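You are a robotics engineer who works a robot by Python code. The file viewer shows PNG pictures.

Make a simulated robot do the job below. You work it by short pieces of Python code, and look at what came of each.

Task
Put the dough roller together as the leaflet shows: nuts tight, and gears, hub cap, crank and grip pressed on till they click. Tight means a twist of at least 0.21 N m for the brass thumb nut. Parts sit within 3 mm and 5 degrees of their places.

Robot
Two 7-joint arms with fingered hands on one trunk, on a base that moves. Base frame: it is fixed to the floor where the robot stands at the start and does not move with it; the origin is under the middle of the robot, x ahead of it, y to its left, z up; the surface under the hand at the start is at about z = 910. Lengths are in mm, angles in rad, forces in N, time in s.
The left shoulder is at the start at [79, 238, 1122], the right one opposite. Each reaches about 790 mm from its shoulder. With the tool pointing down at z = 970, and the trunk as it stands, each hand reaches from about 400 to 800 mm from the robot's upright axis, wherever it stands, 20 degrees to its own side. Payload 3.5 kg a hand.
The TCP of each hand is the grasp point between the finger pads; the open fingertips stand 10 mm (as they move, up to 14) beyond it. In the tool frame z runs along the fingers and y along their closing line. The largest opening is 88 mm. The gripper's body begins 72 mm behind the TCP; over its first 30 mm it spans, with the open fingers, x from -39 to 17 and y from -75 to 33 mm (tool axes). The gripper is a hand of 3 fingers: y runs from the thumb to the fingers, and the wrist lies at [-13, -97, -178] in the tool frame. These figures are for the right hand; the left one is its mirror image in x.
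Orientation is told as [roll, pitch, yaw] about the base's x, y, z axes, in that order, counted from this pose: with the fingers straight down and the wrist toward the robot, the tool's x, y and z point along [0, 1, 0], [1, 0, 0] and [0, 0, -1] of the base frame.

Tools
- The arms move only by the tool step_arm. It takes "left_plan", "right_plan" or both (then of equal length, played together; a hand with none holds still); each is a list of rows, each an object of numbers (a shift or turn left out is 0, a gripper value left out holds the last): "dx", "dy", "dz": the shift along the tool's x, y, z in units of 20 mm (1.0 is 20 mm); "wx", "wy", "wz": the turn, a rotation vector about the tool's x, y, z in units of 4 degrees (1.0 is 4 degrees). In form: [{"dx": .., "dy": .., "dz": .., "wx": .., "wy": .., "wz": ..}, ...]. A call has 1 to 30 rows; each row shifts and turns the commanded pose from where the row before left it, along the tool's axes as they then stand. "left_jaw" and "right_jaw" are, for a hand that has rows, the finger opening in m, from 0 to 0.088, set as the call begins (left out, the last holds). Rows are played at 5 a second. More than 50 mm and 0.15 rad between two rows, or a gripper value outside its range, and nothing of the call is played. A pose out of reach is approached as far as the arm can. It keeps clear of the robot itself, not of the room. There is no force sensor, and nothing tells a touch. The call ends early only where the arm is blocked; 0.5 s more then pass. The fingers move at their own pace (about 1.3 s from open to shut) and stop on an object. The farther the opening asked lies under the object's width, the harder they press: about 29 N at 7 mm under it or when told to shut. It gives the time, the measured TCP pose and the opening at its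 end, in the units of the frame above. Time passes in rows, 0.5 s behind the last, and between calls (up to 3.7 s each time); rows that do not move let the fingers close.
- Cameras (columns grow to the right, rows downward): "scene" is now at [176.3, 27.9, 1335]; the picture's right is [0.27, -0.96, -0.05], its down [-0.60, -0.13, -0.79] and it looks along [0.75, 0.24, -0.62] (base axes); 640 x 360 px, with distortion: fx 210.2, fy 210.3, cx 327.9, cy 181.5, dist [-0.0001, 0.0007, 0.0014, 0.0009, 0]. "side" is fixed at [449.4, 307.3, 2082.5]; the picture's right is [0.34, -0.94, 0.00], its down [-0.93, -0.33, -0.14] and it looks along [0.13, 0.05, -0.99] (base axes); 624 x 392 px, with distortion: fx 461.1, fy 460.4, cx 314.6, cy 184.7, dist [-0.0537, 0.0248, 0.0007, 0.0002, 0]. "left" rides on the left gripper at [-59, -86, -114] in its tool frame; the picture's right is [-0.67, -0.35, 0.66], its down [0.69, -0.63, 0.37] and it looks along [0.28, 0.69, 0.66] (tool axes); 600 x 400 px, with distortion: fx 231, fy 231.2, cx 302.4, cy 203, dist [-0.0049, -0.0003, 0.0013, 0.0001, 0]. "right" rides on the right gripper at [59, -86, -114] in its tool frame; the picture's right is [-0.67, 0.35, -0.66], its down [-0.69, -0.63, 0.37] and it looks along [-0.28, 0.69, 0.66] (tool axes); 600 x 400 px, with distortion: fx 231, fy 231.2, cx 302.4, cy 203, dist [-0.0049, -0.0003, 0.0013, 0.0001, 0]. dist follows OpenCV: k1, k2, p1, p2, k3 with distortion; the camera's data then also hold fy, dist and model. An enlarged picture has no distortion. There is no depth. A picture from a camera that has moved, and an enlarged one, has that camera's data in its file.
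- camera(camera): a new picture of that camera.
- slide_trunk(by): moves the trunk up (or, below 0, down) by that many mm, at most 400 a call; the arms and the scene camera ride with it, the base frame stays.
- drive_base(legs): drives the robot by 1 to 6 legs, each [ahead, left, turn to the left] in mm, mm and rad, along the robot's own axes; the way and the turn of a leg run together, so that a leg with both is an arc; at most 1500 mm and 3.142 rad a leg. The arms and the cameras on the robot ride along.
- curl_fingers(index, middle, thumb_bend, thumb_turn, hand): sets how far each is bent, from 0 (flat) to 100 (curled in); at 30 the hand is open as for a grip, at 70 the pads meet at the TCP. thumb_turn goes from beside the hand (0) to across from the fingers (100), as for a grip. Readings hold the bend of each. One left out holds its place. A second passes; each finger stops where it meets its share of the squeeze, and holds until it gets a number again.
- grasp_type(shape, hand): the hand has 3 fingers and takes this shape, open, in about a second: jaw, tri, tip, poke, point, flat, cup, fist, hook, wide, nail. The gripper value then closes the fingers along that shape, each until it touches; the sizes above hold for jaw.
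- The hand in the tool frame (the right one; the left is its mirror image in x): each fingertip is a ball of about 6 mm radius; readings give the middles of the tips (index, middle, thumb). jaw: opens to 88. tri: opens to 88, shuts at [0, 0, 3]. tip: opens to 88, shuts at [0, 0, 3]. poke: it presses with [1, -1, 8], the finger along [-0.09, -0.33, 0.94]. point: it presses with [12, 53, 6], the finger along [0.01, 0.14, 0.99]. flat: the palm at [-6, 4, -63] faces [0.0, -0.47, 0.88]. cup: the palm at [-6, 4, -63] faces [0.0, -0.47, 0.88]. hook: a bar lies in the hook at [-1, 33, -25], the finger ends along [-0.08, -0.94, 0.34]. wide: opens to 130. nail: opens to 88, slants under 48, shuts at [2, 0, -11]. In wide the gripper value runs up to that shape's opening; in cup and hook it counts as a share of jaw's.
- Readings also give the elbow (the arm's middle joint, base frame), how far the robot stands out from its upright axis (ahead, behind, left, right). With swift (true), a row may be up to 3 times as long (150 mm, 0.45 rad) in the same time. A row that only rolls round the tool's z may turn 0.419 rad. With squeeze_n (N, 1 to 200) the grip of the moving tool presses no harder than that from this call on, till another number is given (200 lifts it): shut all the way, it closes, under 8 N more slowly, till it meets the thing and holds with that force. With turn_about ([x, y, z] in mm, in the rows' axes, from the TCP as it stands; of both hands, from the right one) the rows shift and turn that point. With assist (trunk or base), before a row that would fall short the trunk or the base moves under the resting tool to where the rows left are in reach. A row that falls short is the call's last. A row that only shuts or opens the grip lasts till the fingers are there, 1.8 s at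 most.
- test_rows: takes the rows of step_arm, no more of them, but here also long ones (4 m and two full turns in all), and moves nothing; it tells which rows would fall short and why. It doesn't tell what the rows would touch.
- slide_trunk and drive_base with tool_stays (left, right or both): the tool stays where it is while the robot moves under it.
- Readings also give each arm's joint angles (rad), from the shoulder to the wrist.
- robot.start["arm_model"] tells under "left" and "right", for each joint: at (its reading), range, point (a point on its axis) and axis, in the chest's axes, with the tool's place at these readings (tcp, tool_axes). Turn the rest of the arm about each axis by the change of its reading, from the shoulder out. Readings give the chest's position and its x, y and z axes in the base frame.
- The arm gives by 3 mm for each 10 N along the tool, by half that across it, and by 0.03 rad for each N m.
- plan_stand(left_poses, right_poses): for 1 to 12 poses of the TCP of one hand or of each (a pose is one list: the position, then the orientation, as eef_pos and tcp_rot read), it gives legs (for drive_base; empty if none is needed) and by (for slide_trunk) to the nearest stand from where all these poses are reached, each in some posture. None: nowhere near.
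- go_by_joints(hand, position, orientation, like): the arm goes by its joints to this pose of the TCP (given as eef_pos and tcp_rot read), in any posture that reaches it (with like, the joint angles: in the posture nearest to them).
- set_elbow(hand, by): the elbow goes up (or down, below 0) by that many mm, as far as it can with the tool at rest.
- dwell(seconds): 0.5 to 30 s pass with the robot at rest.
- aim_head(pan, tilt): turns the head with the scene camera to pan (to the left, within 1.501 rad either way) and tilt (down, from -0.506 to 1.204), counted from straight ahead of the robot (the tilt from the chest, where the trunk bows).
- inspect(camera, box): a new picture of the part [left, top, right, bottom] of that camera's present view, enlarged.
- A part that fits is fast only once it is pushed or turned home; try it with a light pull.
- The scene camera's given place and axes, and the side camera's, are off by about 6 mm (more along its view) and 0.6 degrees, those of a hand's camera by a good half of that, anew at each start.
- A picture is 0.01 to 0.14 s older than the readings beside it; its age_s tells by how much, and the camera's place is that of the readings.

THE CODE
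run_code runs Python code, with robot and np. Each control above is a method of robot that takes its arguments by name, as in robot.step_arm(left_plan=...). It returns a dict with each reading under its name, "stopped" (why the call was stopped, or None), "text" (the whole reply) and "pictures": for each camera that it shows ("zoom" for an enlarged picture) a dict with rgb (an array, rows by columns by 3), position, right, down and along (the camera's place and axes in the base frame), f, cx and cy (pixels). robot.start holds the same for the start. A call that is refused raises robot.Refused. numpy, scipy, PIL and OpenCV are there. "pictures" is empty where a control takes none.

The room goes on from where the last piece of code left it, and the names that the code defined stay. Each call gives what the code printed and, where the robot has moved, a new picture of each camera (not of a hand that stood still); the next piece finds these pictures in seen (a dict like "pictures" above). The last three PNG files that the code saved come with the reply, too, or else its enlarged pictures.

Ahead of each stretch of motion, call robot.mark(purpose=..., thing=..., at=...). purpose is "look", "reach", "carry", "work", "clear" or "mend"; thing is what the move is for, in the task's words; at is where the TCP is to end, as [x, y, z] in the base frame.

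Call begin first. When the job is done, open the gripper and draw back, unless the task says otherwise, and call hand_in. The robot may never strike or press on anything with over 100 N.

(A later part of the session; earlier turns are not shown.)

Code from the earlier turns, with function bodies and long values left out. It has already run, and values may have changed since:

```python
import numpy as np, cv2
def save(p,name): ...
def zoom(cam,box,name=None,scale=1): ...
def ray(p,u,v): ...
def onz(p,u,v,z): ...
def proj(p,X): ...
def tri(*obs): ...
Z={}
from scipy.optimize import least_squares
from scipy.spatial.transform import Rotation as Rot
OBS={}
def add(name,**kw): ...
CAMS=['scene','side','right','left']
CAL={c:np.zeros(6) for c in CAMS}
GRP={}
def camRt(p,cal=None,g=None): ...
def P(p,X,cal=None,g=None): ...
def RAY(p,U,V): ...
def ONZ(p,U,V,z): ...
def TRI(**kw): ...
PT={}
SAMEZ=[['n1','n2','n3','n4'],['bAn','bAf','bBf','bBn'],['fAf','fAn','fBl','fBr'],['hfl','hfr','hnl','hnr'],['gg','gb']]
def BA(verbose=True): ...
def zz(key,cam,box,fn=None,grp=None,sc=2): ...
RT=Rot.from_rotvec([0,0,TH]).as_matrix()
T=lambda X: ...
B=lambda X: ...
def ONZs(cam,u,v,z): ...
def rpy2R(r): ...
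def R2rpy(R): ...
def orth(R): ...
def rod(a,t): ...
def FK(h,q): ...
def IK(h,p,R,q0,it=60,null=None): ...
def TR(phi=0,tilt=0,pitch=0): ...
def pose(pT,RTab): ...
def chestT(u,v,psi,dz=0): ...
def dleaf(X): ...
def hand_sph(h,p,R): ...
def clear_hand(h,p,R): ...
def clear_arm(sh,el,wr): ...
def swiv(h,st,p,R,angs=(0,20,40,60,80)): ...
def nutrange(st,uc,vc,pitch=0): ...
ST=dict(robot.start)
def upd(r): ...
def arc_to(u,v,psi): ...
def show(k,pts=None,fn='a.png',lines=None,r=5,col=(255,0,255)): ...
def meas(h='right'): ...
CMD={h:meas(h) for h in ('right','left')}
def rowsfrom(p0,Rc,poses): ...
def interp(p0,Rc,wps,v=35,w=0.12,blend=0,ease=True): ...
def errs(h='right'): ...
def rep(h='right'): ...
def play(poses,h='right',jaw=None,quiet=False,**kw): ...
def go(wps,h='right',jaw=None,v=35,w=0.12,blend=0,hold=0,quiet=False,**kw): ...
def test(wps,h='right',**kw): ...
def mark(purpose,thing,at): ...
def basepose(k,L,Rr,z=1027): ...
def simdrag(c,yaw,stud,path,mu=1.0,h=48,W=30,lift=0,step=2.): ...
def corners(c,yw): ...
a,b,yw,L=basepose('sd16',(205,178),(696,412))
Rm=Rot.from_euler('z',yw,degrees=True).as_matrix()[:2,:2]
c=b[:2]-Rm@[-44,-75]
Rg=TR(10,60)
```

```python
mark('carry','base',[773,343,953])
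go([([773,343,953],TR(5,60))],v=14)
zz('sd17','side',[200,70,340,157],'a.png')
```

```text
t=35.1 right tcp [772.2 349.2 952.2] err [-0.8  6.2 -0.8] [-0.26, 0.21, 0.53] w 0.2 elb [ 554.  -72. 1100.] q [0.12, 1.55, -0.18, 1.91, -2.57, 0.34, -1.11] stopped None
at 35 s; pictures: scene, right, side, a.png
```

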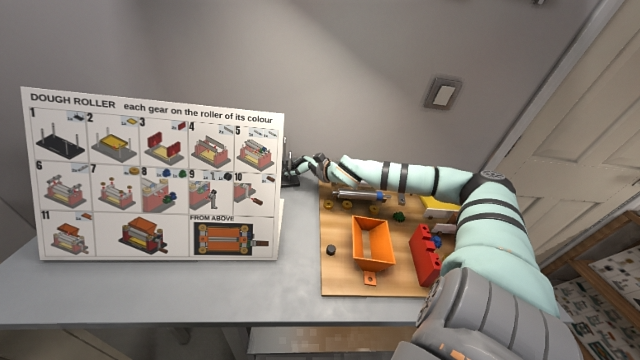

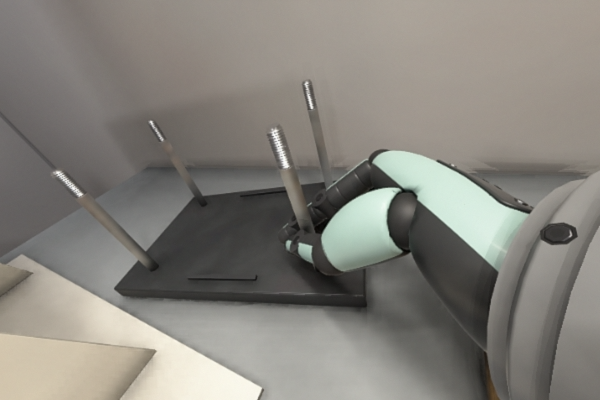

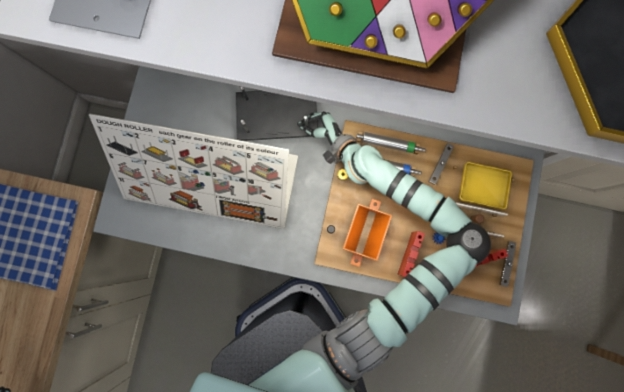

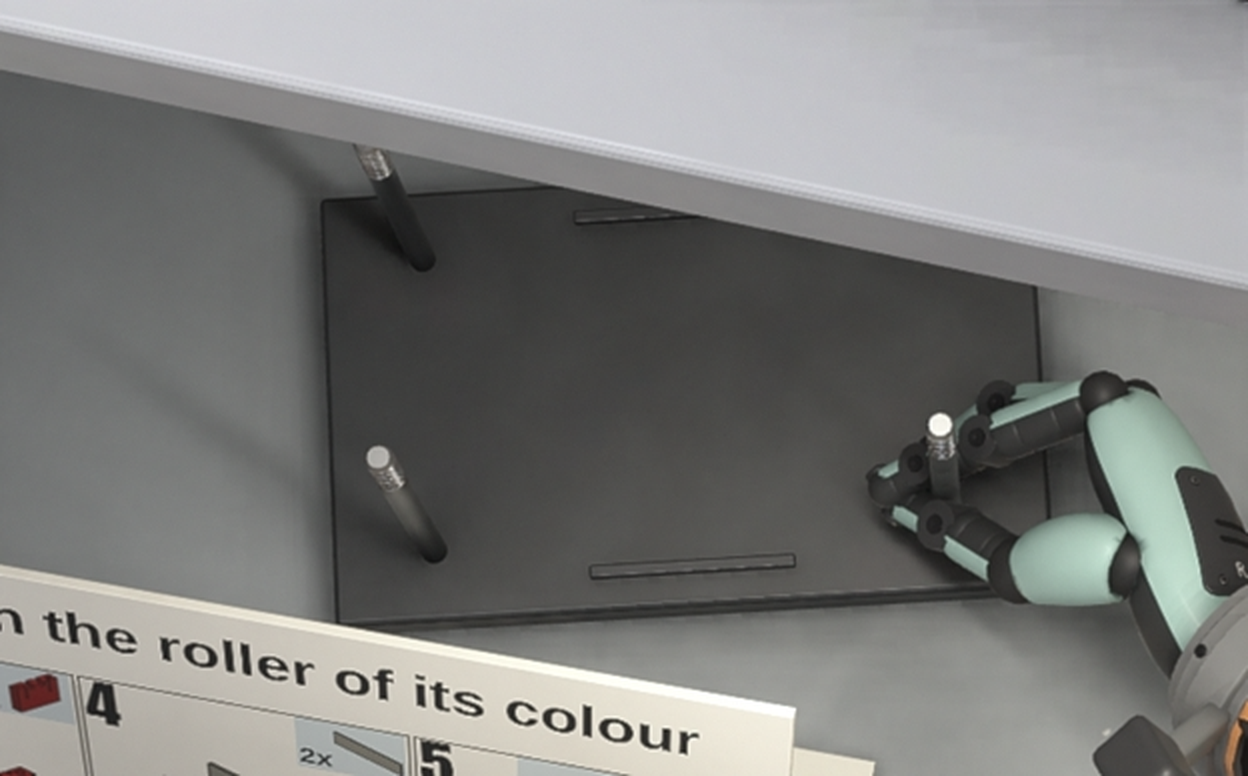

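```python
a,b,yw,L=basepose('sd17',(378,458),(939,424));print(a,b,yw,L)
Rm=Rot.from_euler('z',yw,degrees=True).as_matrix()[:2,:2]; c=b[:2]-Rm@[-44,-75]; s=c+Rm@[44,-75]; print(c,s,corners(c,yw))
for tg in ((848,276),(845,278),(842,280)):
    o3=simdrag(c,yw,np.array([44,-75.]),[tg],h=42)[-1]; print(tg,o3[:2],corners(*o3[:2]))
mark('reach','base',[s[0],s[1]+8,955])
go([([772,348,953],TR(5,60))],jaw=40,hold=2,quiet=True)
Rg=TR(0,60)
go([([775,308,965],TR(4,60)),([s[0],s[1]-45,965],Rg),([s[0],s[1]+8,955],Rg)],v=18,blend=12)
go([CMD['right']],jaw=0,hold=1)
```

```text
[ 732.6  481.5 1027. ] [ 773.1  337.3 1027. ] 15.7 149.7
[795.2 421.4] [857.8 361.2] [[762.0, 304.0], [885.0, 339.0], [829.0, 539.0], [705.0, 504.0]]
(848, 276) ([808.0, 353.0], np.float64(-3.2)) [[738.0, 253.0], [866.0, 246.0], [878.0, 453.0], [750.0, 460.0]]
(845, 278) ([805.0, 355.0], np.float64(-3.0)) [[736.0, 254.0], [863.0, 248.0], [874.0, 456.0], [747.0, 462.0]]
(842, 280) ([802.0, 357.0], np.float64(-2.8)) [[733.0, 256.0], [861.0, 250.0], [871.0, 458.0], [743.0, 464.0]]
t=39.0 right tcp [859.1 368.6 955.1] err [ 1.3 -0.5  0.1] [-0.18, 0.29, 0.32] w 38.6 elb [ 590.  -16. 1101.] q [0.66, 1.51, -0.68, 1.57, -2.3, 0.28, -1.29] stopped None
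t=41.1 right tcp [857.6 372.8 956.8] err [-0.2  3.7  1.8] [-0.01, 0.23, 0.43] w 0.0 elb [ 591.  -15. 1099.] q [0.66, 1.5, -0.68, 1.57, -2.31, 0.28, -1.29] stopped None
at 41 s; pictures: scene, right, side
```

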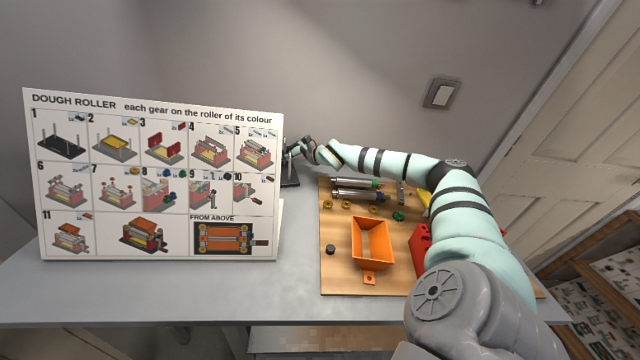

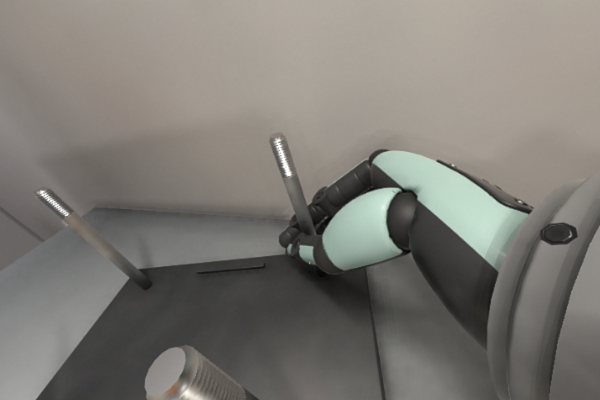

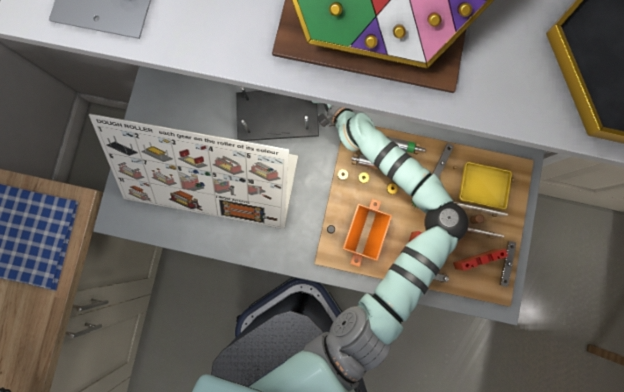

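```python
mark('carry','base',[849,279,955])
go([([849,279,955],TR(0,60))],v=13)
mark('clear','base',[846,240,990])
go([([847,284,955],TR(0,60))],jaw=40,hold=2)
zz('sd18','side',[230,75,370,162],'a.png')
```

```text
t=43.1 right tcp [847.5 286.4 955.2] err [-1.5  7.4  0.2] [0.05, 0.17, 0.43] w 0.0 elb [ 559.  -60. 1144.] q [0.23, 1.72, -0.44, 1.64, -2.21, 0.01, -1.14] stopped None
t=44.7 right tcp [845.7 283.9 953.5] err [-1.3 -0.1 -1.5] [-0.07, 0.23, 0.26] w 39.4 elb [ 557.  -64. 1142.] q [0.18, 1.7, -0.38, 1.65, -2.23, 0.04, -1.15] stopped None
at 45 s; pictures: scene, right, side, a.png
```

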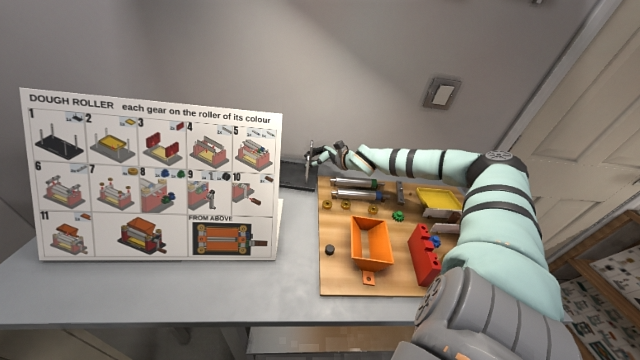

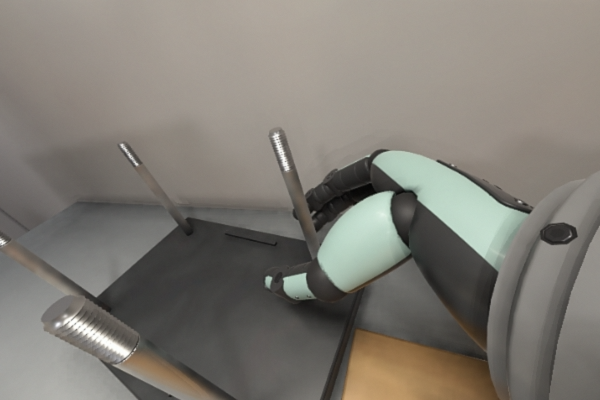

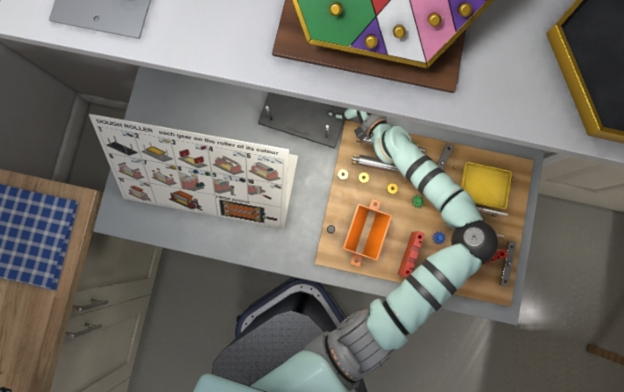

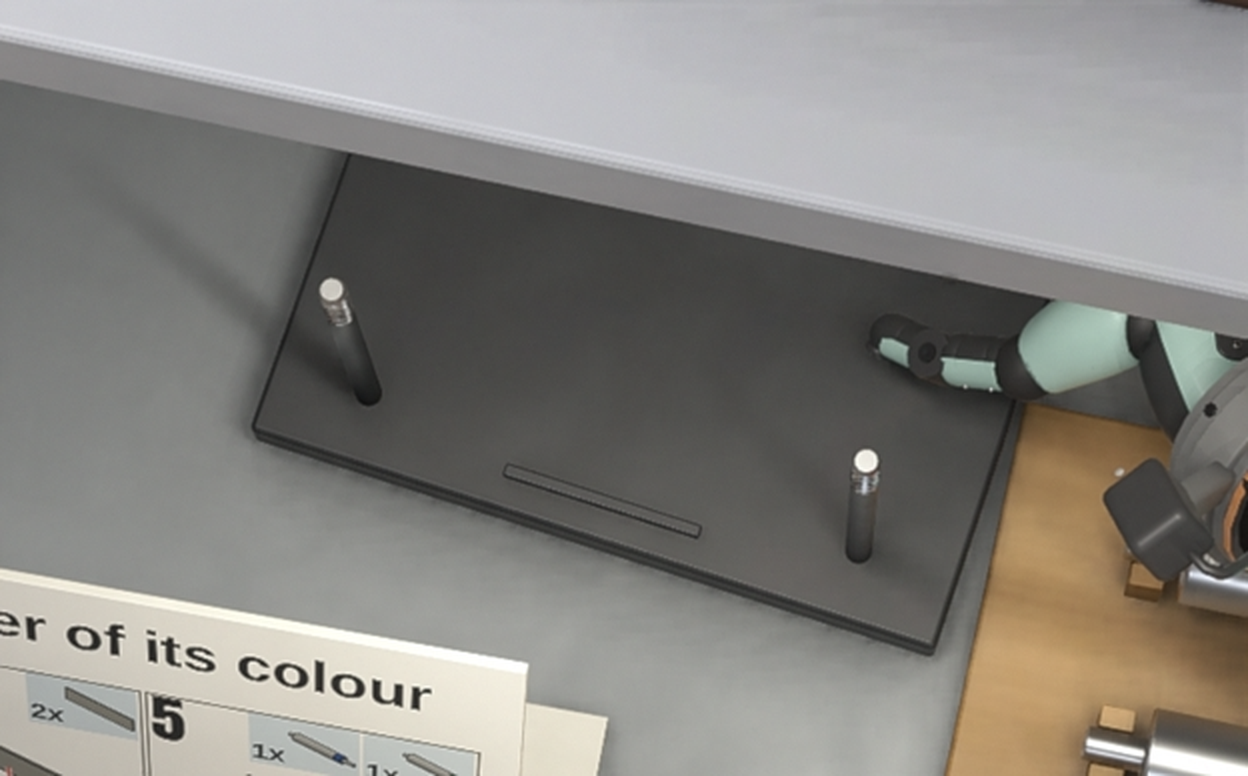

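```python
print(basepose('sd18',(331,288),(866,460)))
zz('r9','right',[0,110,390,400],'a.png'); zz('sc10','scene',[275,128,395,215],'b.png'); zz('r10','right',[100,115,310,255],'c.png')
```

```text
(array([ 778.2,  431.5, 1027. ]), array([ 762.2,  282.3, 1027. ]), np.float64(-6.12), np.float64(150.1))
at 45 s; pictures: a.png, b.png, c.png
```

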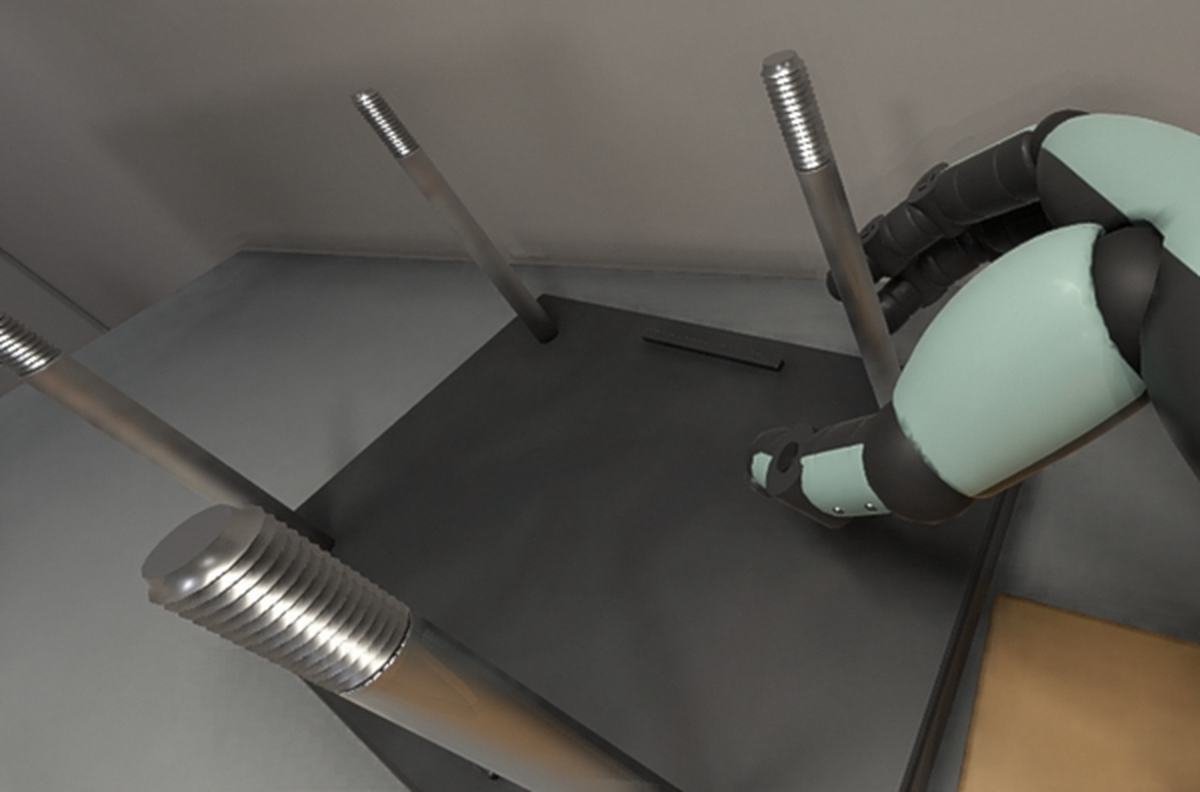

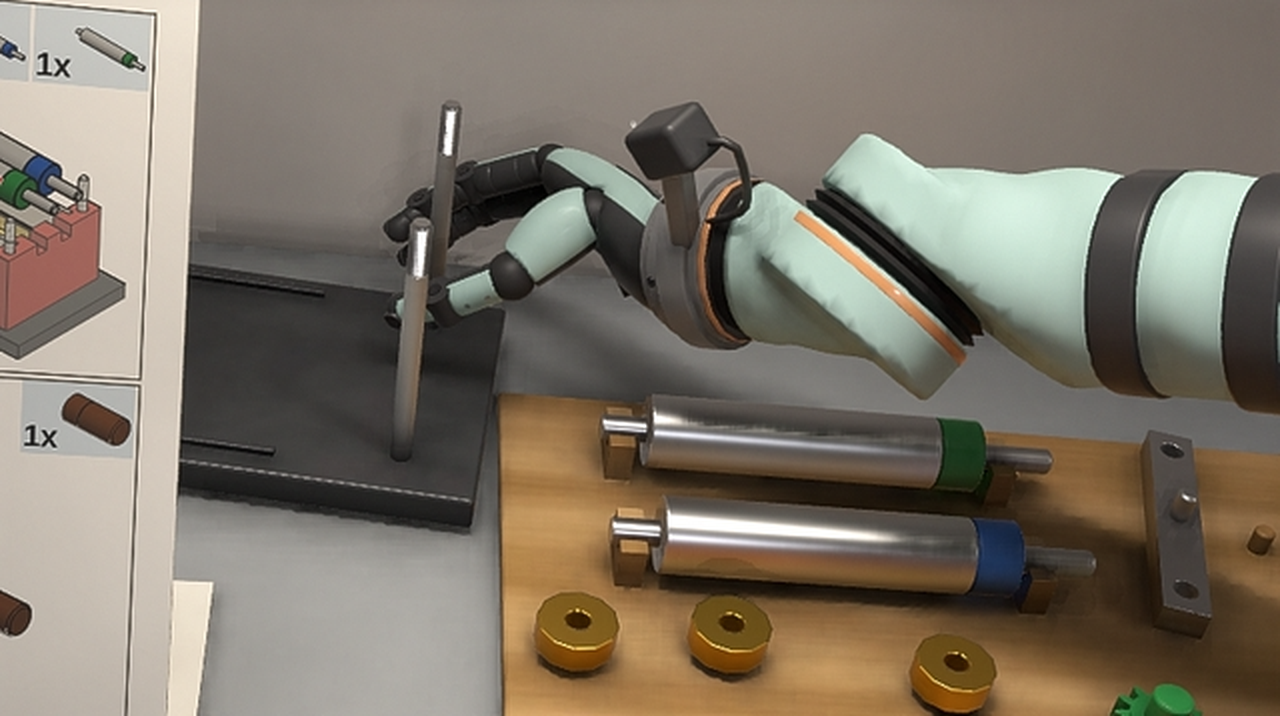

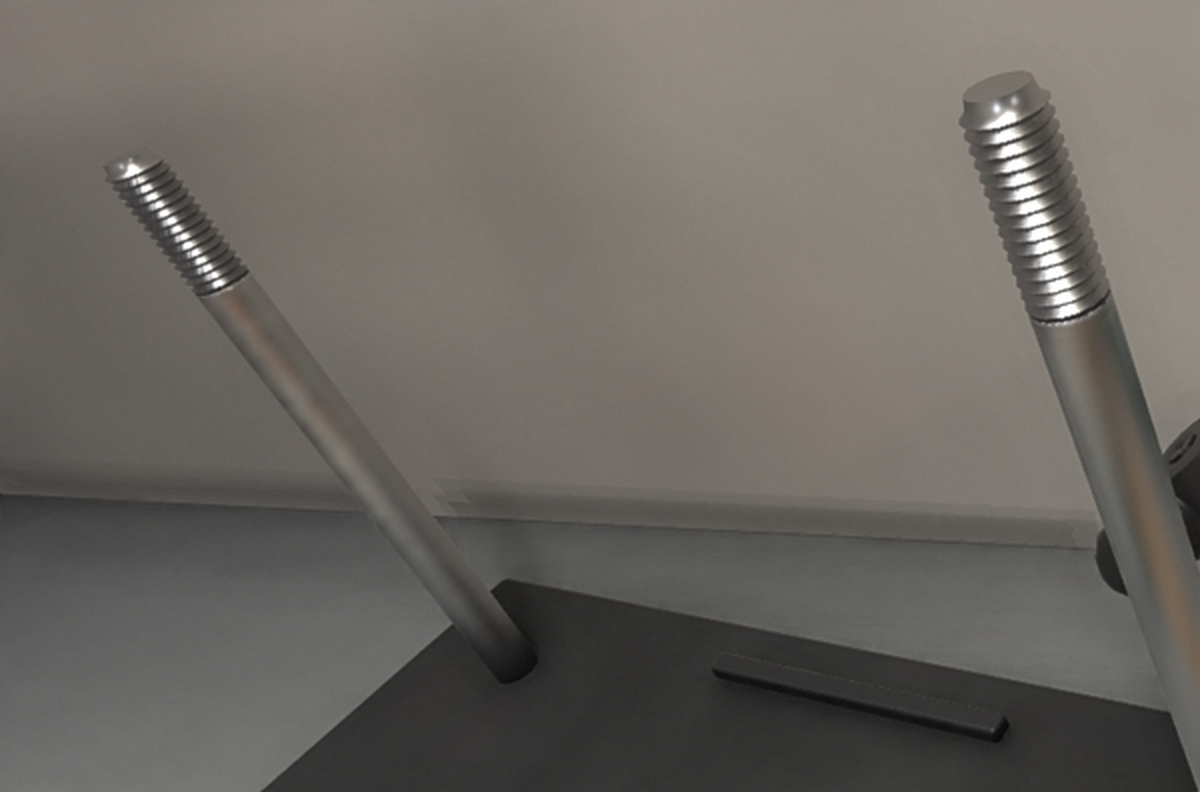

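```python
add('sFR',sd18=(866,460),sc10=(422,224),r9=(190,541))
add('sRR',sc10=(452,104),r10=(998,86),r9=(778,58))
add('sRL',r10=(127,158)); add('sFL',sd18=(331,288))
add('bbl',sd18=(1028,404),sc10=(499,394),r9=(999,595),sd1=(153,5),sc1=(190,95),sc8=(349,69))
add('n1',sc10=(577,619));add('n2',sc10=(731,622));add('n3',sc10=(956,661));add('bAn',sc10=(1186,588));add('bAf',sc10=(1171,450))
add('oFR',sd5=(794,458),sd11=(266,374),r5=(376,316),r6=(329,312),r7=(44,664),r4=(364,342))
add('oFL',sd5=(126,315),r4=(84,266)); add('oRR',r4=(684,79),r5=(639,55),r6=(597,64),r7=(592,109)); add('oRL',r4=(390,73),r5=(244,112),r6=(227,118),r7=(137,156))
DOTS=[('sd10',(463,516),'r4'),('sd11',(468,525),'r5'),('sd12',(516,544),'r6'),('sd14',(501,365),'r8'),('sd18',(1120,472),'r9'),('sc10',(633,125),'r9')]
DOT=np.zeros(3)
RECT=[('sFL','sFR','sRR','sRL'),('oFL','oFR','oRR','oRL')]
for r_,c0 in zip(RECT,([[778,431.5],[762,282],[849,273],[865,422]],[[761,680],[761,530],[849,530],[849,680]])):
    for n,xy in zip(r_,c0): PT[n]=B(xy+[1027])
SAMEZ.append([n for r_ in RECT for n in r_])
GSIG={'scene':(0.8,0.0015),'right':(0.8,0.0015),'left':(0.8,0.0015)}
from scipy.sparse import lil_matrix
def BA(verbose=True,showg=True):
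    global DOT
    names=[n for n in OBS if len({Z[k]['grp'] for k in OBS[n]})>=2 or any(n in r for r in RECT)]
    grps=sorted({Z[k]['grp'] for n in names for k in OBS[n] if Z[k]['cam']!='side'}|{Z[k]['grp'] for a,_,b in DOTS for k in (a,b) if Z[k]['cam']!='side'})
    gc={Z[k]['grp']:Z[k]['cam'] for k in Z}
    x0=np.concatenate([CAL[c] for c in CAMS]+[DOT]+[GRP.get(g,np.zeros(6)) for g in grps]+[PT[n] if n in PT else TRI(**OBS[n])[0] for n in names])
    sig={'scene':[4,4,7,.007,.007,.007],'side':[4,4,7,.007,.007,.007],'right':[2.3,2.3,4,.004,.004,.004],'left':[2.3,2.3,4,.004,.004,.004]}
    byp={}; ix={n:i for i,n in enumerate(names)}
    for i,n in enumerate(names):
        for k,uv in OBS[n].items(): byp.setdefault(k,[]).append((i,uv))
    def un(x):
        cal={c:x[6*i:6*i+6] for i,c in enumerate(CAMS)}
        gr={g:x[27+6*i:33+6*i] for i,g in enumerate(grps)}
        return cal,x[24:27],gr,x[27+6*len(grps):].reshape(-1,3)
    z6=np.zeros(6)
    def res(x,det=False):
        cal,dot,gr,X=un(x); r=[];D=[]
        for k,l in byp.items():
            p=Z[k]; e=P(p,X[[i for i,_ in l]],cal[p['cam']],gr.get(p['grp'],z6))-np.array([uv for _,uv in l])
            r.append((e/1.3).ravel())
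            if det: D+=[(names[i],k,ee) for (i,_),ee in zip(l,e)]
        for a,uv,b in DOTS:
            R,t=camRt(Z[b],cal['right'],gr[Z[b]['grp']]); e=P(Z[a],t+R@dot,cal[Z[a]['cam']],gr.get(Z[a]['grp'],z6))-uv; r.append(e/1.0)
            if det: D.append(('dot',a,e))
        if det: return D
        r.append(dot/10)
        for c in CAMS: r.append(cal[c]/sig[c])
        for g in grps: a,b=GSIG[gc[g]]; r.append(gr[g]/np.array([a,a,a,b,b,b]))
        for s in SAMEZ:
            z=np.array([X[ix[n],2] for n in s if n in ix]); r.append((z-z.mean())/0.1)
        for q in RECT:
            a,b,c,d_=[X[ix[n]] for n in q]; nn=np.linalg.norm
            r.append(np.r_[(a-b+c-d_)[:2],nn(a-b)-150,nn(c-b)-88,(a-b)@(c-b)/150]/0.1)
        return np.concatenate(r)
    s=least_squares(res,x0,x_scale='jac',loss='soft_l1',f_scale=2.5,max_nfev=15)
    cal,DOT,gr,X=un(s.x); CAL.update(cal); GRP.update(gr); PT.update(dict(zip(names,X)))
    D=res(s.x,True)
    if verbose:
        print('rms px',np.sqrt(np.mean([e@e/2 for _,_,e in D])),'dot',DOT)
        for n,k,e in D:
            if np.linalg.norm(e)>3.5: print('  out',n,k,e)
        cov=np.linalg.inv(s.jac.T@s.jac); sd_=np.sqrt(np.diag(cov))
        for i,c in enumerate(CAMS): print(c,CAL[c][:3],np.round(np.degrees(CAL[c][3:]),2).tolist(),'sd',sd_[6*i:6*i+3])
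        if showg:
            for g in grps: print(' ',g,np.round(GRP[g][:3],1).tolist(),np.round(np.degrees(GRP[g][3:]),2).tolist())
        print('pt sd',sd_[-3:])
BA()
for n in ['sFL','sFR','sRR','sRL','bbl','n1','fAf','fBl']: print(n,T(PT[n]))
```

```text
rms px 0.6987769071890432 dot [ -5.  -10.5  -7.3]
scene [-6.7 -4.6  4.3] [0.22, 0.45, 0.03] sd [1.3 1.6 1.6]
side [-0.2 -0.6  0.5] [-0.23, -0.21, 0.16] sd [1.9 2.5 1.1]
right [1.1 3.5 1.8] [0.09, 0.2, 0.2] sd [1.1 1.5 1.5]
left [ 1.  -0.6  0.1] [-0.22, -0.33, -0.1] sd [1.5 1.4 1.7]
  left0 [0.1, -0.1, -0.0] [-0.03, -0.04, -0.01]
  right0 [0.2, -0.2, -0.3] [-0.01, 0.07, -0.02]
  right1 [-0.1, 0.2, 0.4] [-0.05, -0.03, -0.06]
  right18 [-0.1, -0.0, 0.6] [0.02, -0.05, 0.1]
  right3 [0.1, 0.4, 0.0] [0.01, 0.02, -0.02]
  right4 [0.3, 0.1, -0.1] [0.05, 0.05, 0.03]
  right7 [-0.0, 0.3, -0.6] [-0.0, -0.01, 0.02]
  right8 [-0.2, -0.2, 0.2] [-0.0, 0.0, -0.0]
  scene0 [-0.4, 0.1, -0.0] [0.01, 0.0, 0.02]
  scene1 [0.1, -0.3, 0.3] [0.01, 0.0, -0.03]
  scene19 [0.1, 0.0, -0.3] [-0.01, 0.02, 0.02]
pt sd [1.8 1.1 1.3]
sFL [ 778.6  430.9 1026.8]
sFR [ 762.6  281.8 1026.8]
sRR [ 850.1  272.4 1026.8]
sRL [ 866.1  421.5 1026.8]
bbl [817.6 242.7 917.9]
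n1 [674.  220.3 933.2]
fAf [556.5  14.1 988.8]
fBl [ 514.2 -108.3  988.8]
at 45 s; pictures: none, as the robot has not moved
```

```python
def Rz(a): return Rot.from_euler('z',a,degrees=True).as_matrix()
def setA():
    global AC,AY,RA
    S=np.array([T(PT[n]) for n in ['sFL','sFR','sRR','sRL']]); AC=S.mean(0); d=S[0]+S[3]-S[1]-S[2]; AY=np.degrees(np.arctan2(-d[0],d[1])); RA=Rz(AY); AC[2]=0
setA(); print(AC,AY)
A=lambda x,y,z: AC+RA@np.array([x,y,z],float)     # assembly (x away, y left, z absolute) -> table
Ai=lambda X:(np.array(X,float)-AC)@RA
def TT(**kw):
    X,e=TRI(**kw); return T(X),max(e)
def OT(k,U,V,z): return T(ONZ(k,U,V,z))
def linedist(k,uv,a,b):
    pa,pb=P(Z[k],B(a)),P(Z[k],B(b)); d=(pb-pa)/np.linalg.norm(pb-pa); return d[0]*(uv[1]-pa[1])-d[1]*(uv[0]-pa[0])
def fit_tray(x):
    c=np.array([x[0],x[1],x[2]]);R=Rz(x[3]);w,l=x[4]/2,x[5]/2
    C=[c+R@[a*w,b*l,0] for a,b in[(1,1),(1,-1),(-1,-1),(-1,1)]]
    o=[('sd2',(520,128),0),('sd2',(920,214),0),('sc2',(360,120),0),('sc2',(780,138),0),('sd2',(950,260),1),('sd2',(897,585),1),('sc2',(826,165),1),('sc2',(895,360),1),('sd2',(450,519),2),('sd2',(850,606),2),('sd2',(469,165),3),('sd2',(417,480),3),('r2',(1010,25),0),('r2',(1120,117),0)]
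    return [linedist(k,uv,C[i],C[(i+1)%4]) for k,uv,i in o]
s=least_squares(fit_tray,[740,-135,935,0,95,117]);print('tray',s.x,s.fun)
print('scr1 TL',TT(sd2=(327,541),sc2=(264,339),r2=(792,66)),'TR',TT(sd2=(906,665),sc2=(940,375),r2=(1083,298)),'BL',TT(sd2=(289,555),sc2=(248,456),r2=(751,110)))
print('scr2 TL',TT(sd3=(502,88),sc2=(277,507),r2=(717,169)),'TR',TT(sd3=(1036,202),r2=(1036,406)),'BL',TT(sd3=(469,97),sc2=(261,626),r2=(675,213)))
zf=988.8
fa=PT['fAn'];fb=PT['fAf'];cA=T((fa+fb)/2);yA=np.degrees(np.arctan2(*T(fb-fa)[[1,0]]));print('frameA',cA,yA)
for uv in [(221,150),(286,174),(145,592),(79,569),(173,283),(241,306),(160,324),(226,348),(139,391),(206,415),(123,433),(190,457),(237,240),(263,249),(230,259),(256,268)]: print(uv,(OT('sd3',*uv,zf)-cA)@Rz(yA))
fa=PT['fBl'];fb=PT['fBr'];cB=T((fa+fb)/2);yB=np.degrees(np.arctan2(*T(fb-fa)[[1,0]]));print('frameB',cB,yB)
print('slot bottom',TT(sc3=(1042,402),r2=(757,504)),'notch bottom',TT(sc3=(1137,296),r2=(838,489)))
print('ribs',[Ai(OT('sd18',*uv,927)) for uv in [(507,464),(504,475),(701,526),(698,537)]],'base corners',Ai(OT('sd18',253,428,924)),Ai(OT('sd18',933,644,924)),TT(sd18=(933,644),sc10=(474,498)),TT(sd18=(699,531),sc10=(275,451)))
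```

```text
[814.3 351.7   0. ] -6.117189806324111
tray [ 722.3 -138.7  935.7   -0.2   99.3  119.4] [-0.9  0.2 -0.4 -1.1  1.1  0.7 -2.6  0.6  0.5 -0.5 -2.1  2.   3.8  0.2]
scr1 TL (array([658.5, -55.6, 953.7]), 0.31) TR (array([ 658.2, -196.2,  954.1]), 0.45) BL (array([658.4, -56.2, 919.3]), 0.7)
scr2 TL (array([603.1, -55.2, 954.2]), 0.47) TR (array([ 603.1, -195.4,  955.1]), 0.26) BL (array([602.3, -55.9, 920.4]), 0.66)
frameA [512.9  20.4 988.8] -8.271776760923629
(221, 150) [55.5  8.7  0. ]
(286, 174) [55.6 -8.7  0. ]
(145, 592) [-55.2  -8.9   0. ]
(79, 569) [-55.6   8.4   0. ]
(173, 283) [19.7  9.3  0. ]
(241, 306) [20.2 -8.6  0. ]
(160, 324) [8.9 9.  0. ]
(226, 348) [ 9.  -8.4  0. ]
(139, 391) [-8.8  8.6  0. ]
(206, 415) [-8.5 -9.1  0. ]
(123, 433) [-20.   9.   0.]
(190, 457) [-19.8  -8.7   0. ]
(237, 240) [35.5 -2.4  0. ]
(263, 249) [35.7 -9.2  0. ]
(230, 259) [30.4 -2.2  0. ]
(256, 268) [30.6 -9.1  0. ]
frameB [ 535.7 -146.7  988.8] -60.73915287335957
slot bottom (array([ 513.8, -122.4,  951.8]), 0.7) notch bottom (array([ 519.7, -135.2,  976.8]), 0.48)
ribs [array([-52. ,  29.7, 927. ]), array([-55.3,  29.5, 927. ]), array([-51.8, -29.6, 927. ]), array([-55.2, -29.8, 927. ])] base corners [-64.2 103.9 924. ] [ -63.3 -104.1  924. ] (array([739.4, 254.7, 927.9]), 0.23) (array([757.8, 327.7, 928. ]), 0.21)
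at 45 s; pictures: none, as the robot has not moved
```

```python
def resync(es,ws,h='right'):
    p,R=CMD[h]; CMD[h]=(p+np.array(es),Rot.from_rotvec(np.radians(ws)).as_matrix()@R)
resync([0.2,0.2,-0.9],[-0.15,0.25,0.25])
LOG=[]
def logerr(h='right'): LOG.append((CMD[h][0].copy(),CMD[h][1].copy(),*errs(h)))
ZB=926.8
g_tray=np.array([722.1,-80.5,933.]); Rt=TR(90-0.2)
wp=[([840,235,990],TR(0,58)),([780,60,1040],TR(55,20)),(g_tray+[0,0,70],Rt),(g_tray+[0,0,32],Rt)]
test(wp+[(g_tray,Rt)],blend=30)
```

```text
8 every row is in reach
right fingertips at the last pose, as now bent (base frame): [[718.0, 36.0, 931.0], [731.0, 38.0, 931.0], [729.0, -16.0, 932.0]]
hand clearance 36.63898903148652
at 45 s; pictures: scene, side
```

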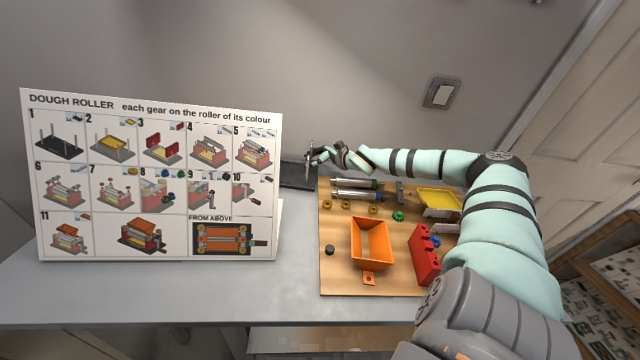

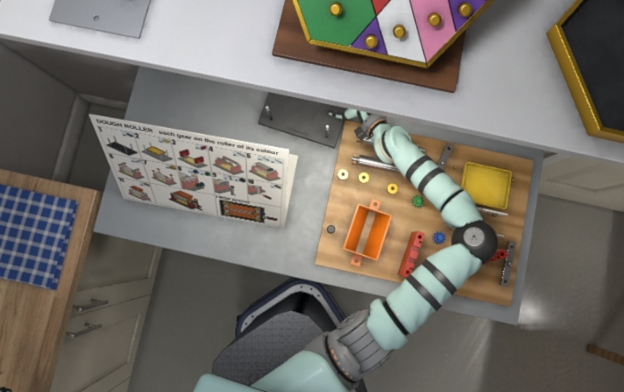

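```python
mark('reach','tray',g_tray)
go(wp,blend=30,jaw=26); logerr()
print(ST['right_fingertips'])
zz('r11','right',[130,110,460,330]); show('r11',{**{n:PT[n] for n in ['bAn','bAf','gg']},'g':B([722.1,-80.5,935.7]),'tcp':B(CMD['right'][0])},'a.png')
```

```text
t=50.4 right tcp [722.2 -80.6 966.2] err [ 0.1 -0.1  1.2] [-0.06, 0.06, -0.1] w 24.9 elb [ 516.  -44. 1280.] q [0.04, 2.24, -1.31, 1.25, -2.18, -1.67, -1.82] stopped None
[[4.0, 18.9, 4.3], [-9.1, 18.7, 3.6], [0.4, -20.4, 2.2]]
at 50 s; pictures: scene, right, side, a.png
```

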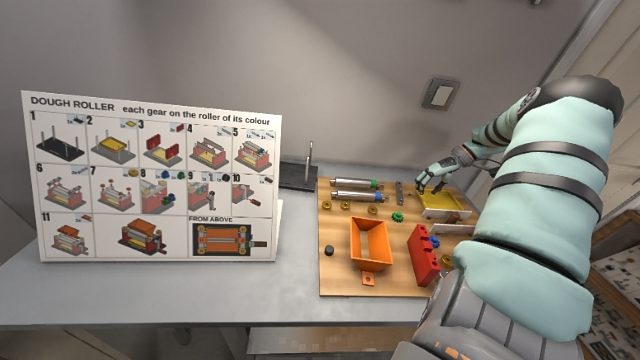

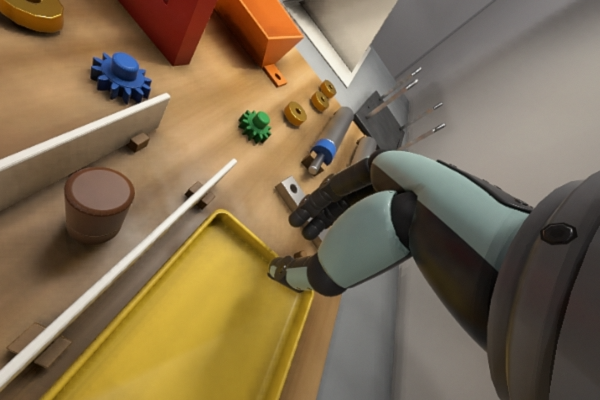

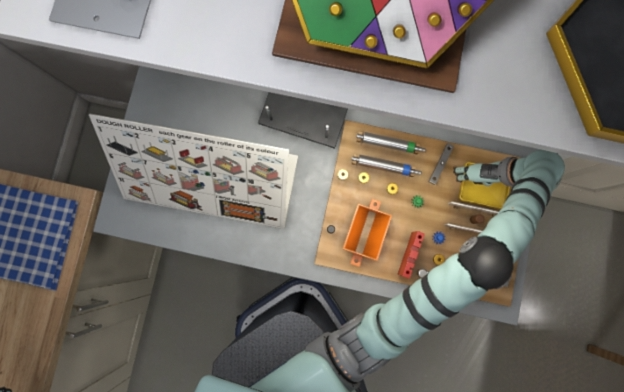

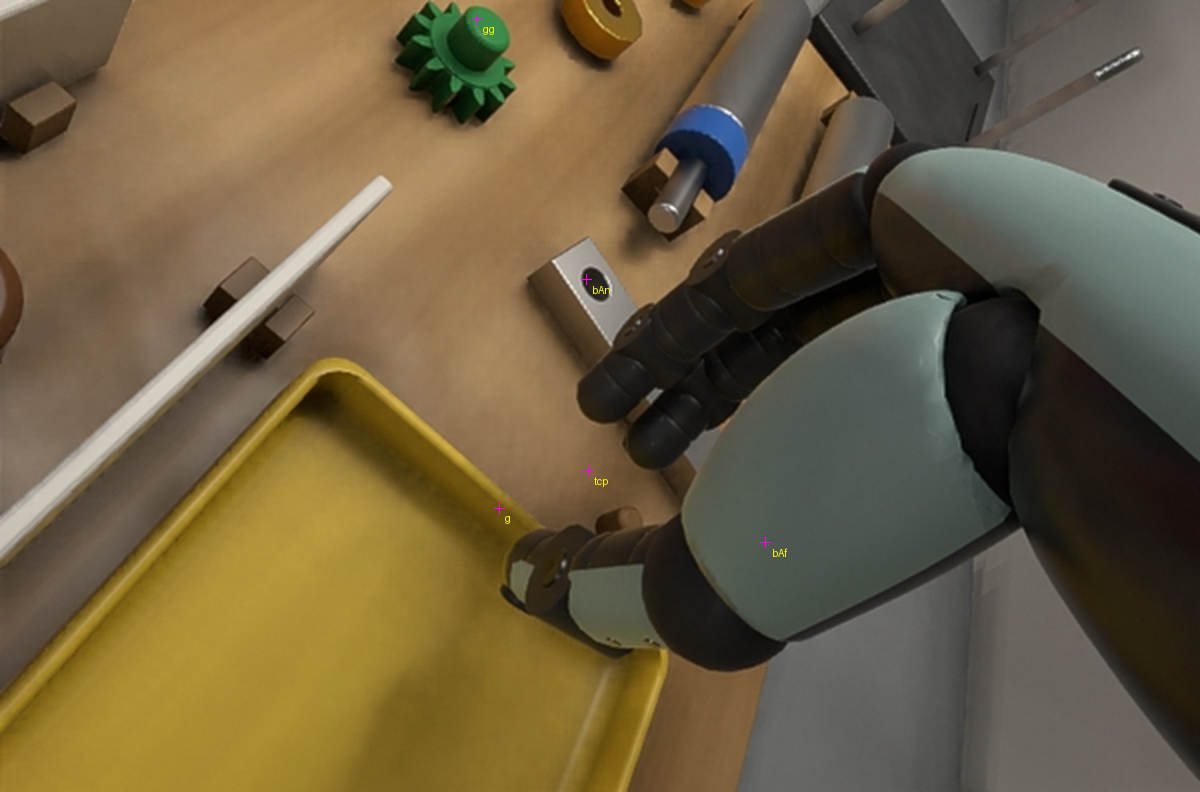

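```python
zz('r12','right',[40,30,310,260]); show('r12',None,'a.png')
zz('r13','right',[270,50,480,190]); show('r13',None,'b.png')
zz('sd19','side',[440,130,570,212],'c.png')
p,R=meas(); Rc_,tc_=camRt(Z['r11'],np.zeros(6),np.zeros(6)); print(R.T@(T(tc_)-p),(R.T@RT.T@Rc_).round(3).tolist())
for n in ['gg','gb','grip','n1','n2','n3','hn']: print(n,P(Z['r12'],PT[n]),P(Z['r13'],PT[n]))
for n in RECT[0]: print(n,P(Z['r13'],PT[n]))
```

```text
[  58.9  -86.5 -113.8] [[-0.67, -0.686, -0.285], [0.35, -0.63, 0.694], [-0.655, 0.365, 0.662]]
gg [897.3 297.5] [-43.6 369.9]
gb [419.7 103.6] [-829.8   50.7]
grip [326.6 547.3] [-983.1  781.1]
n1 [1130.8  197.1] [340.9 204.7]
n2 [1102.9  238.7] [294.9 273. ]
n3 [1017.5  279.5] [154.4 340.2]
hn [ 653.7 -228.6] [-444.6 -496.2]
sFL [853.2 101.2]
sFR [830.6 170.2]
sRR [984.2 419.5]
sRL [972.5 299.3]
at 50 s; pictures: a.png, b.png, c.png
```

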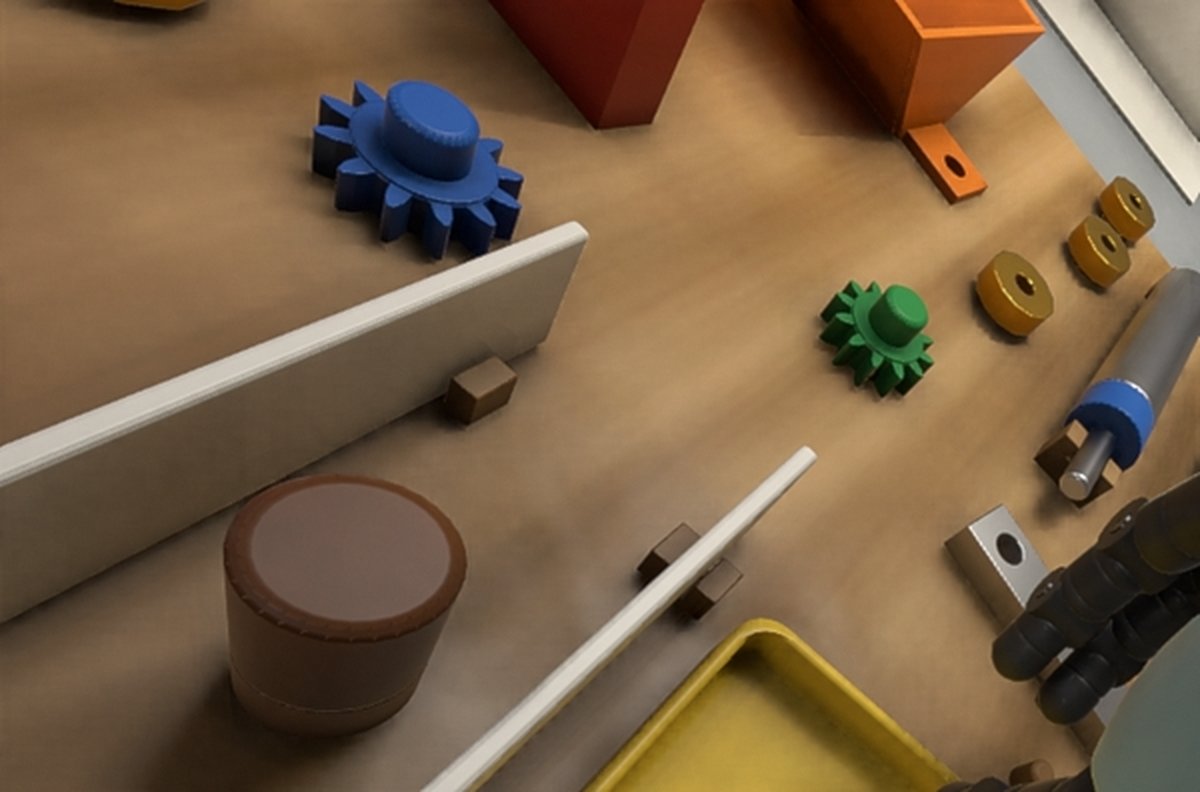

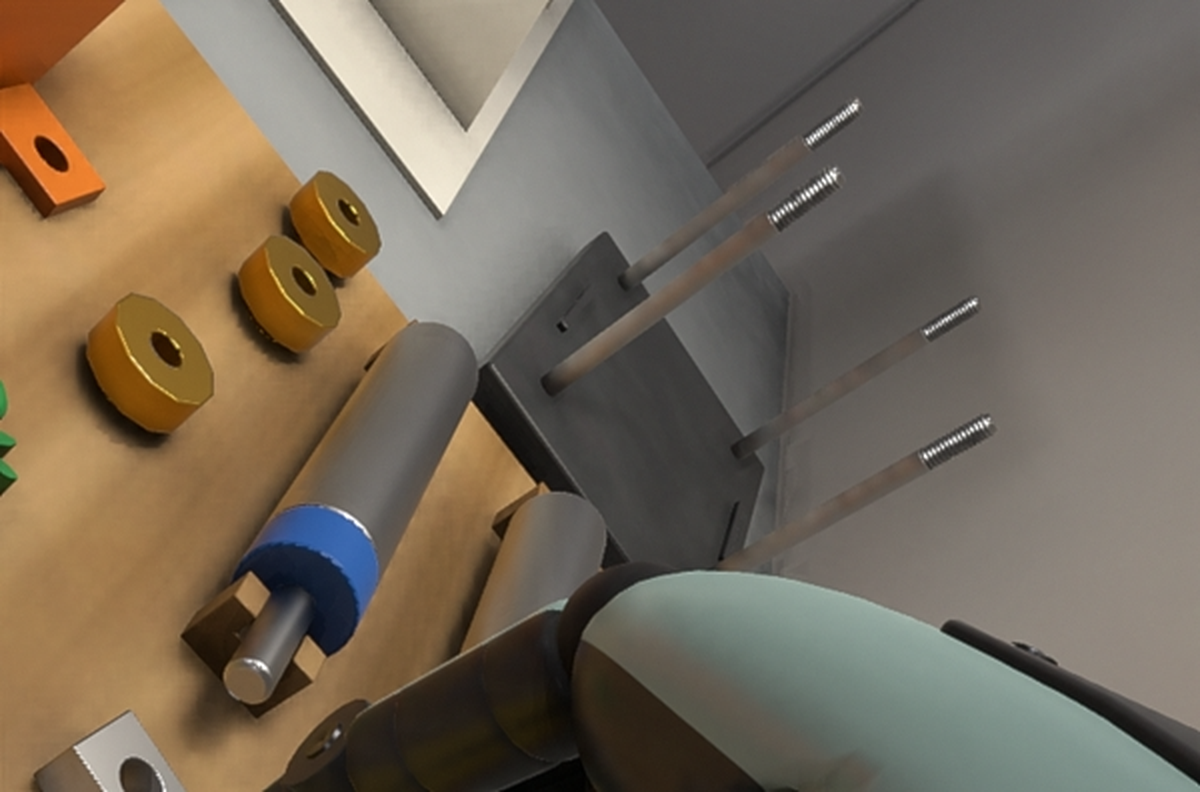

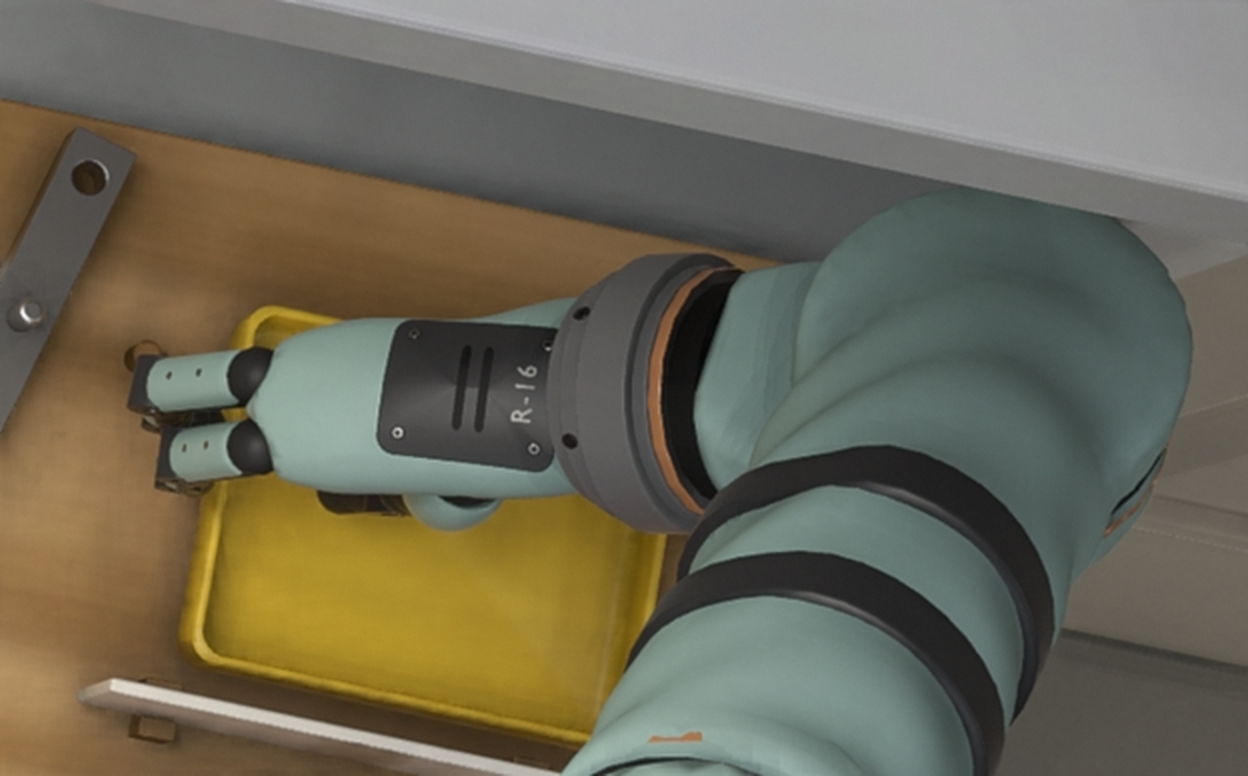

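```python
add('gg',r12=(906,301));add('gb',r12=(434,111));add('grip',r12=(349,548));add('n3',r13=(166,348));add('n2',r13=(304,281));add('n1',r13=(349,211));add('bAn',r12=(1010,549),r11=(596,284))
add('sFL',r13=(858,102));add('sFR',r13=(837,174));add('sRL',r13=(977,302));add('sRR',r13=(992,421))
add('hf',sd4=(623,203),r13=(51,155),r12=(954,166)); SAMEZ.append(['hf','hn'])
add('hfl',r12=(1044,32)); add('hfr',r12=(919,39))
BA(); setA(); print(AC,AY)
for n in ['sFL','sFR','bbl','n1','fAf','fBl','gg','gb','grip']: print(n,T(PT[n]))
def fit_tray(x):
    c=np.array([x[0],x[1],x[2]]);R=Rz(x[3]);w,l=x[4]/2,x[5]/2
    C=[c+R@[a*w,b*l,0] for a,b in[(1,1),(1,-1),(-1,-1),(-1,1)]]
    o=[('sd2',(520,128),0),('sd2',(920,214),0),('sc2',(360,120),0),('sc2',(780,138),0),('sd2',(950,260),1),('sd2',(897,585),1),('sc2',(826,165),1),('sc2',(895,360),1),('sd2',(450,519),2),('sd2',(850,606),2),('sd2',(469,165),3),('sd2',(417,480),3),('r11',(370,375),3),('r11',(530,515),3),('r11',(290,385),2),('r11',(10,680),2),('r11',(665,680),0),('r11',(633,780),0)]
    return [linedist(k,uv,C[i],C[(i+1)%4]) for k,uv,i in o]
s=least_squares(fit_tray,[740,-135,935,0,95,117]);print('tray',s.x,s.fun)
p,R=meas()
for t in ST['right_fingertips']: print(P(Z['r11'],B(p+R@t)))
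```

```text
rms px 0.7048584844758146 dot [ -4.9 -10.1  -7. ]
scene [-7.6 -5.2  5.2] [0.28, 0.47, 0.02] sd [1.1 1.2 1.1]
side [-0.5  1.8  0.5] [-0.06, -0.22, 0.16] sd [1.8 2.2 1.1]
right [0.4 2.3 1.8] [0.14, 0.22, 0.23] sd [0.6 0.8 1. ]
left [ 0.2 -0.7  0.4] [-0.2, -0.4, -0.1] sd [1.3 1.2 1.3]
  left0 [0.0, -0.1, 0.0] [-0.03, -0.05, -0.01]
  right0 [0.3, -0.1, -0.2] [-0.01, 0.1, -0.02]
  right1 [-0.1, 0.3, 0.3] [-0.05, -0.03, -0.07]
  right18 [-0.1, -0.1, 0.6] [0.01, -0.07, 0.04]
  right19 [-0.3, 0.1, -0.0] [0.03, -0.03, 0.05]
  right3 [0.1, 0.3, 0.0] [0.0, 0.02, -0.02]
  right4 [0.3, -0.0, -0.1] [0.05, 0.06, 0.02]
  right7 [0.0, 0.2, -0.7] [-0.01, -0.01, 0.02]
  right8 [-0.1, -0.3, 0.2] [-0.0, 0.0, 0.0]
  scene0 [-0.5, 0.0, 0.0] [0.01, 0.01, 0.01]
  scene1 [0.1, -0.2, 0.2] [0.0, -0.0, -0.03]
  scene19 [0.2, 0.0, -0.2] [-0.0, 0.02, 0.02]
pt sd [0.7 0.8 1.1]
[814.8 352.3   0. ] -6.086064307105062
sFL [ 779.   431.6 1028.1]
sFR [ 763.1  282.4 1028.1]
bbl [818.5 243.4 918.8]
n1 [675.1 221.1 934. ]
fAf [557.3  15.  989.7]
fBl [ 515.1 -107.2  989.6]
gg [647.2  23.1 941.3]
gb [569.4 -46.  941.3]
grip [ 632.7 -126.3  965. ]
tray [ 722.8 -137.4  937.5   -0.3   99.9  119.2] [ 0.1  0.3  2.2  1.   1.1  0.3 -2.2  0.6  2.3  2.2 -2.1  2.5  0.1 -0.5  0.2 -2.4 -0.1 -2.1]
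[605.8 399. ]
[651.5 441.3]
[542.7 571.1]
at 50 s; pictures: none, as the robot has not moved
```

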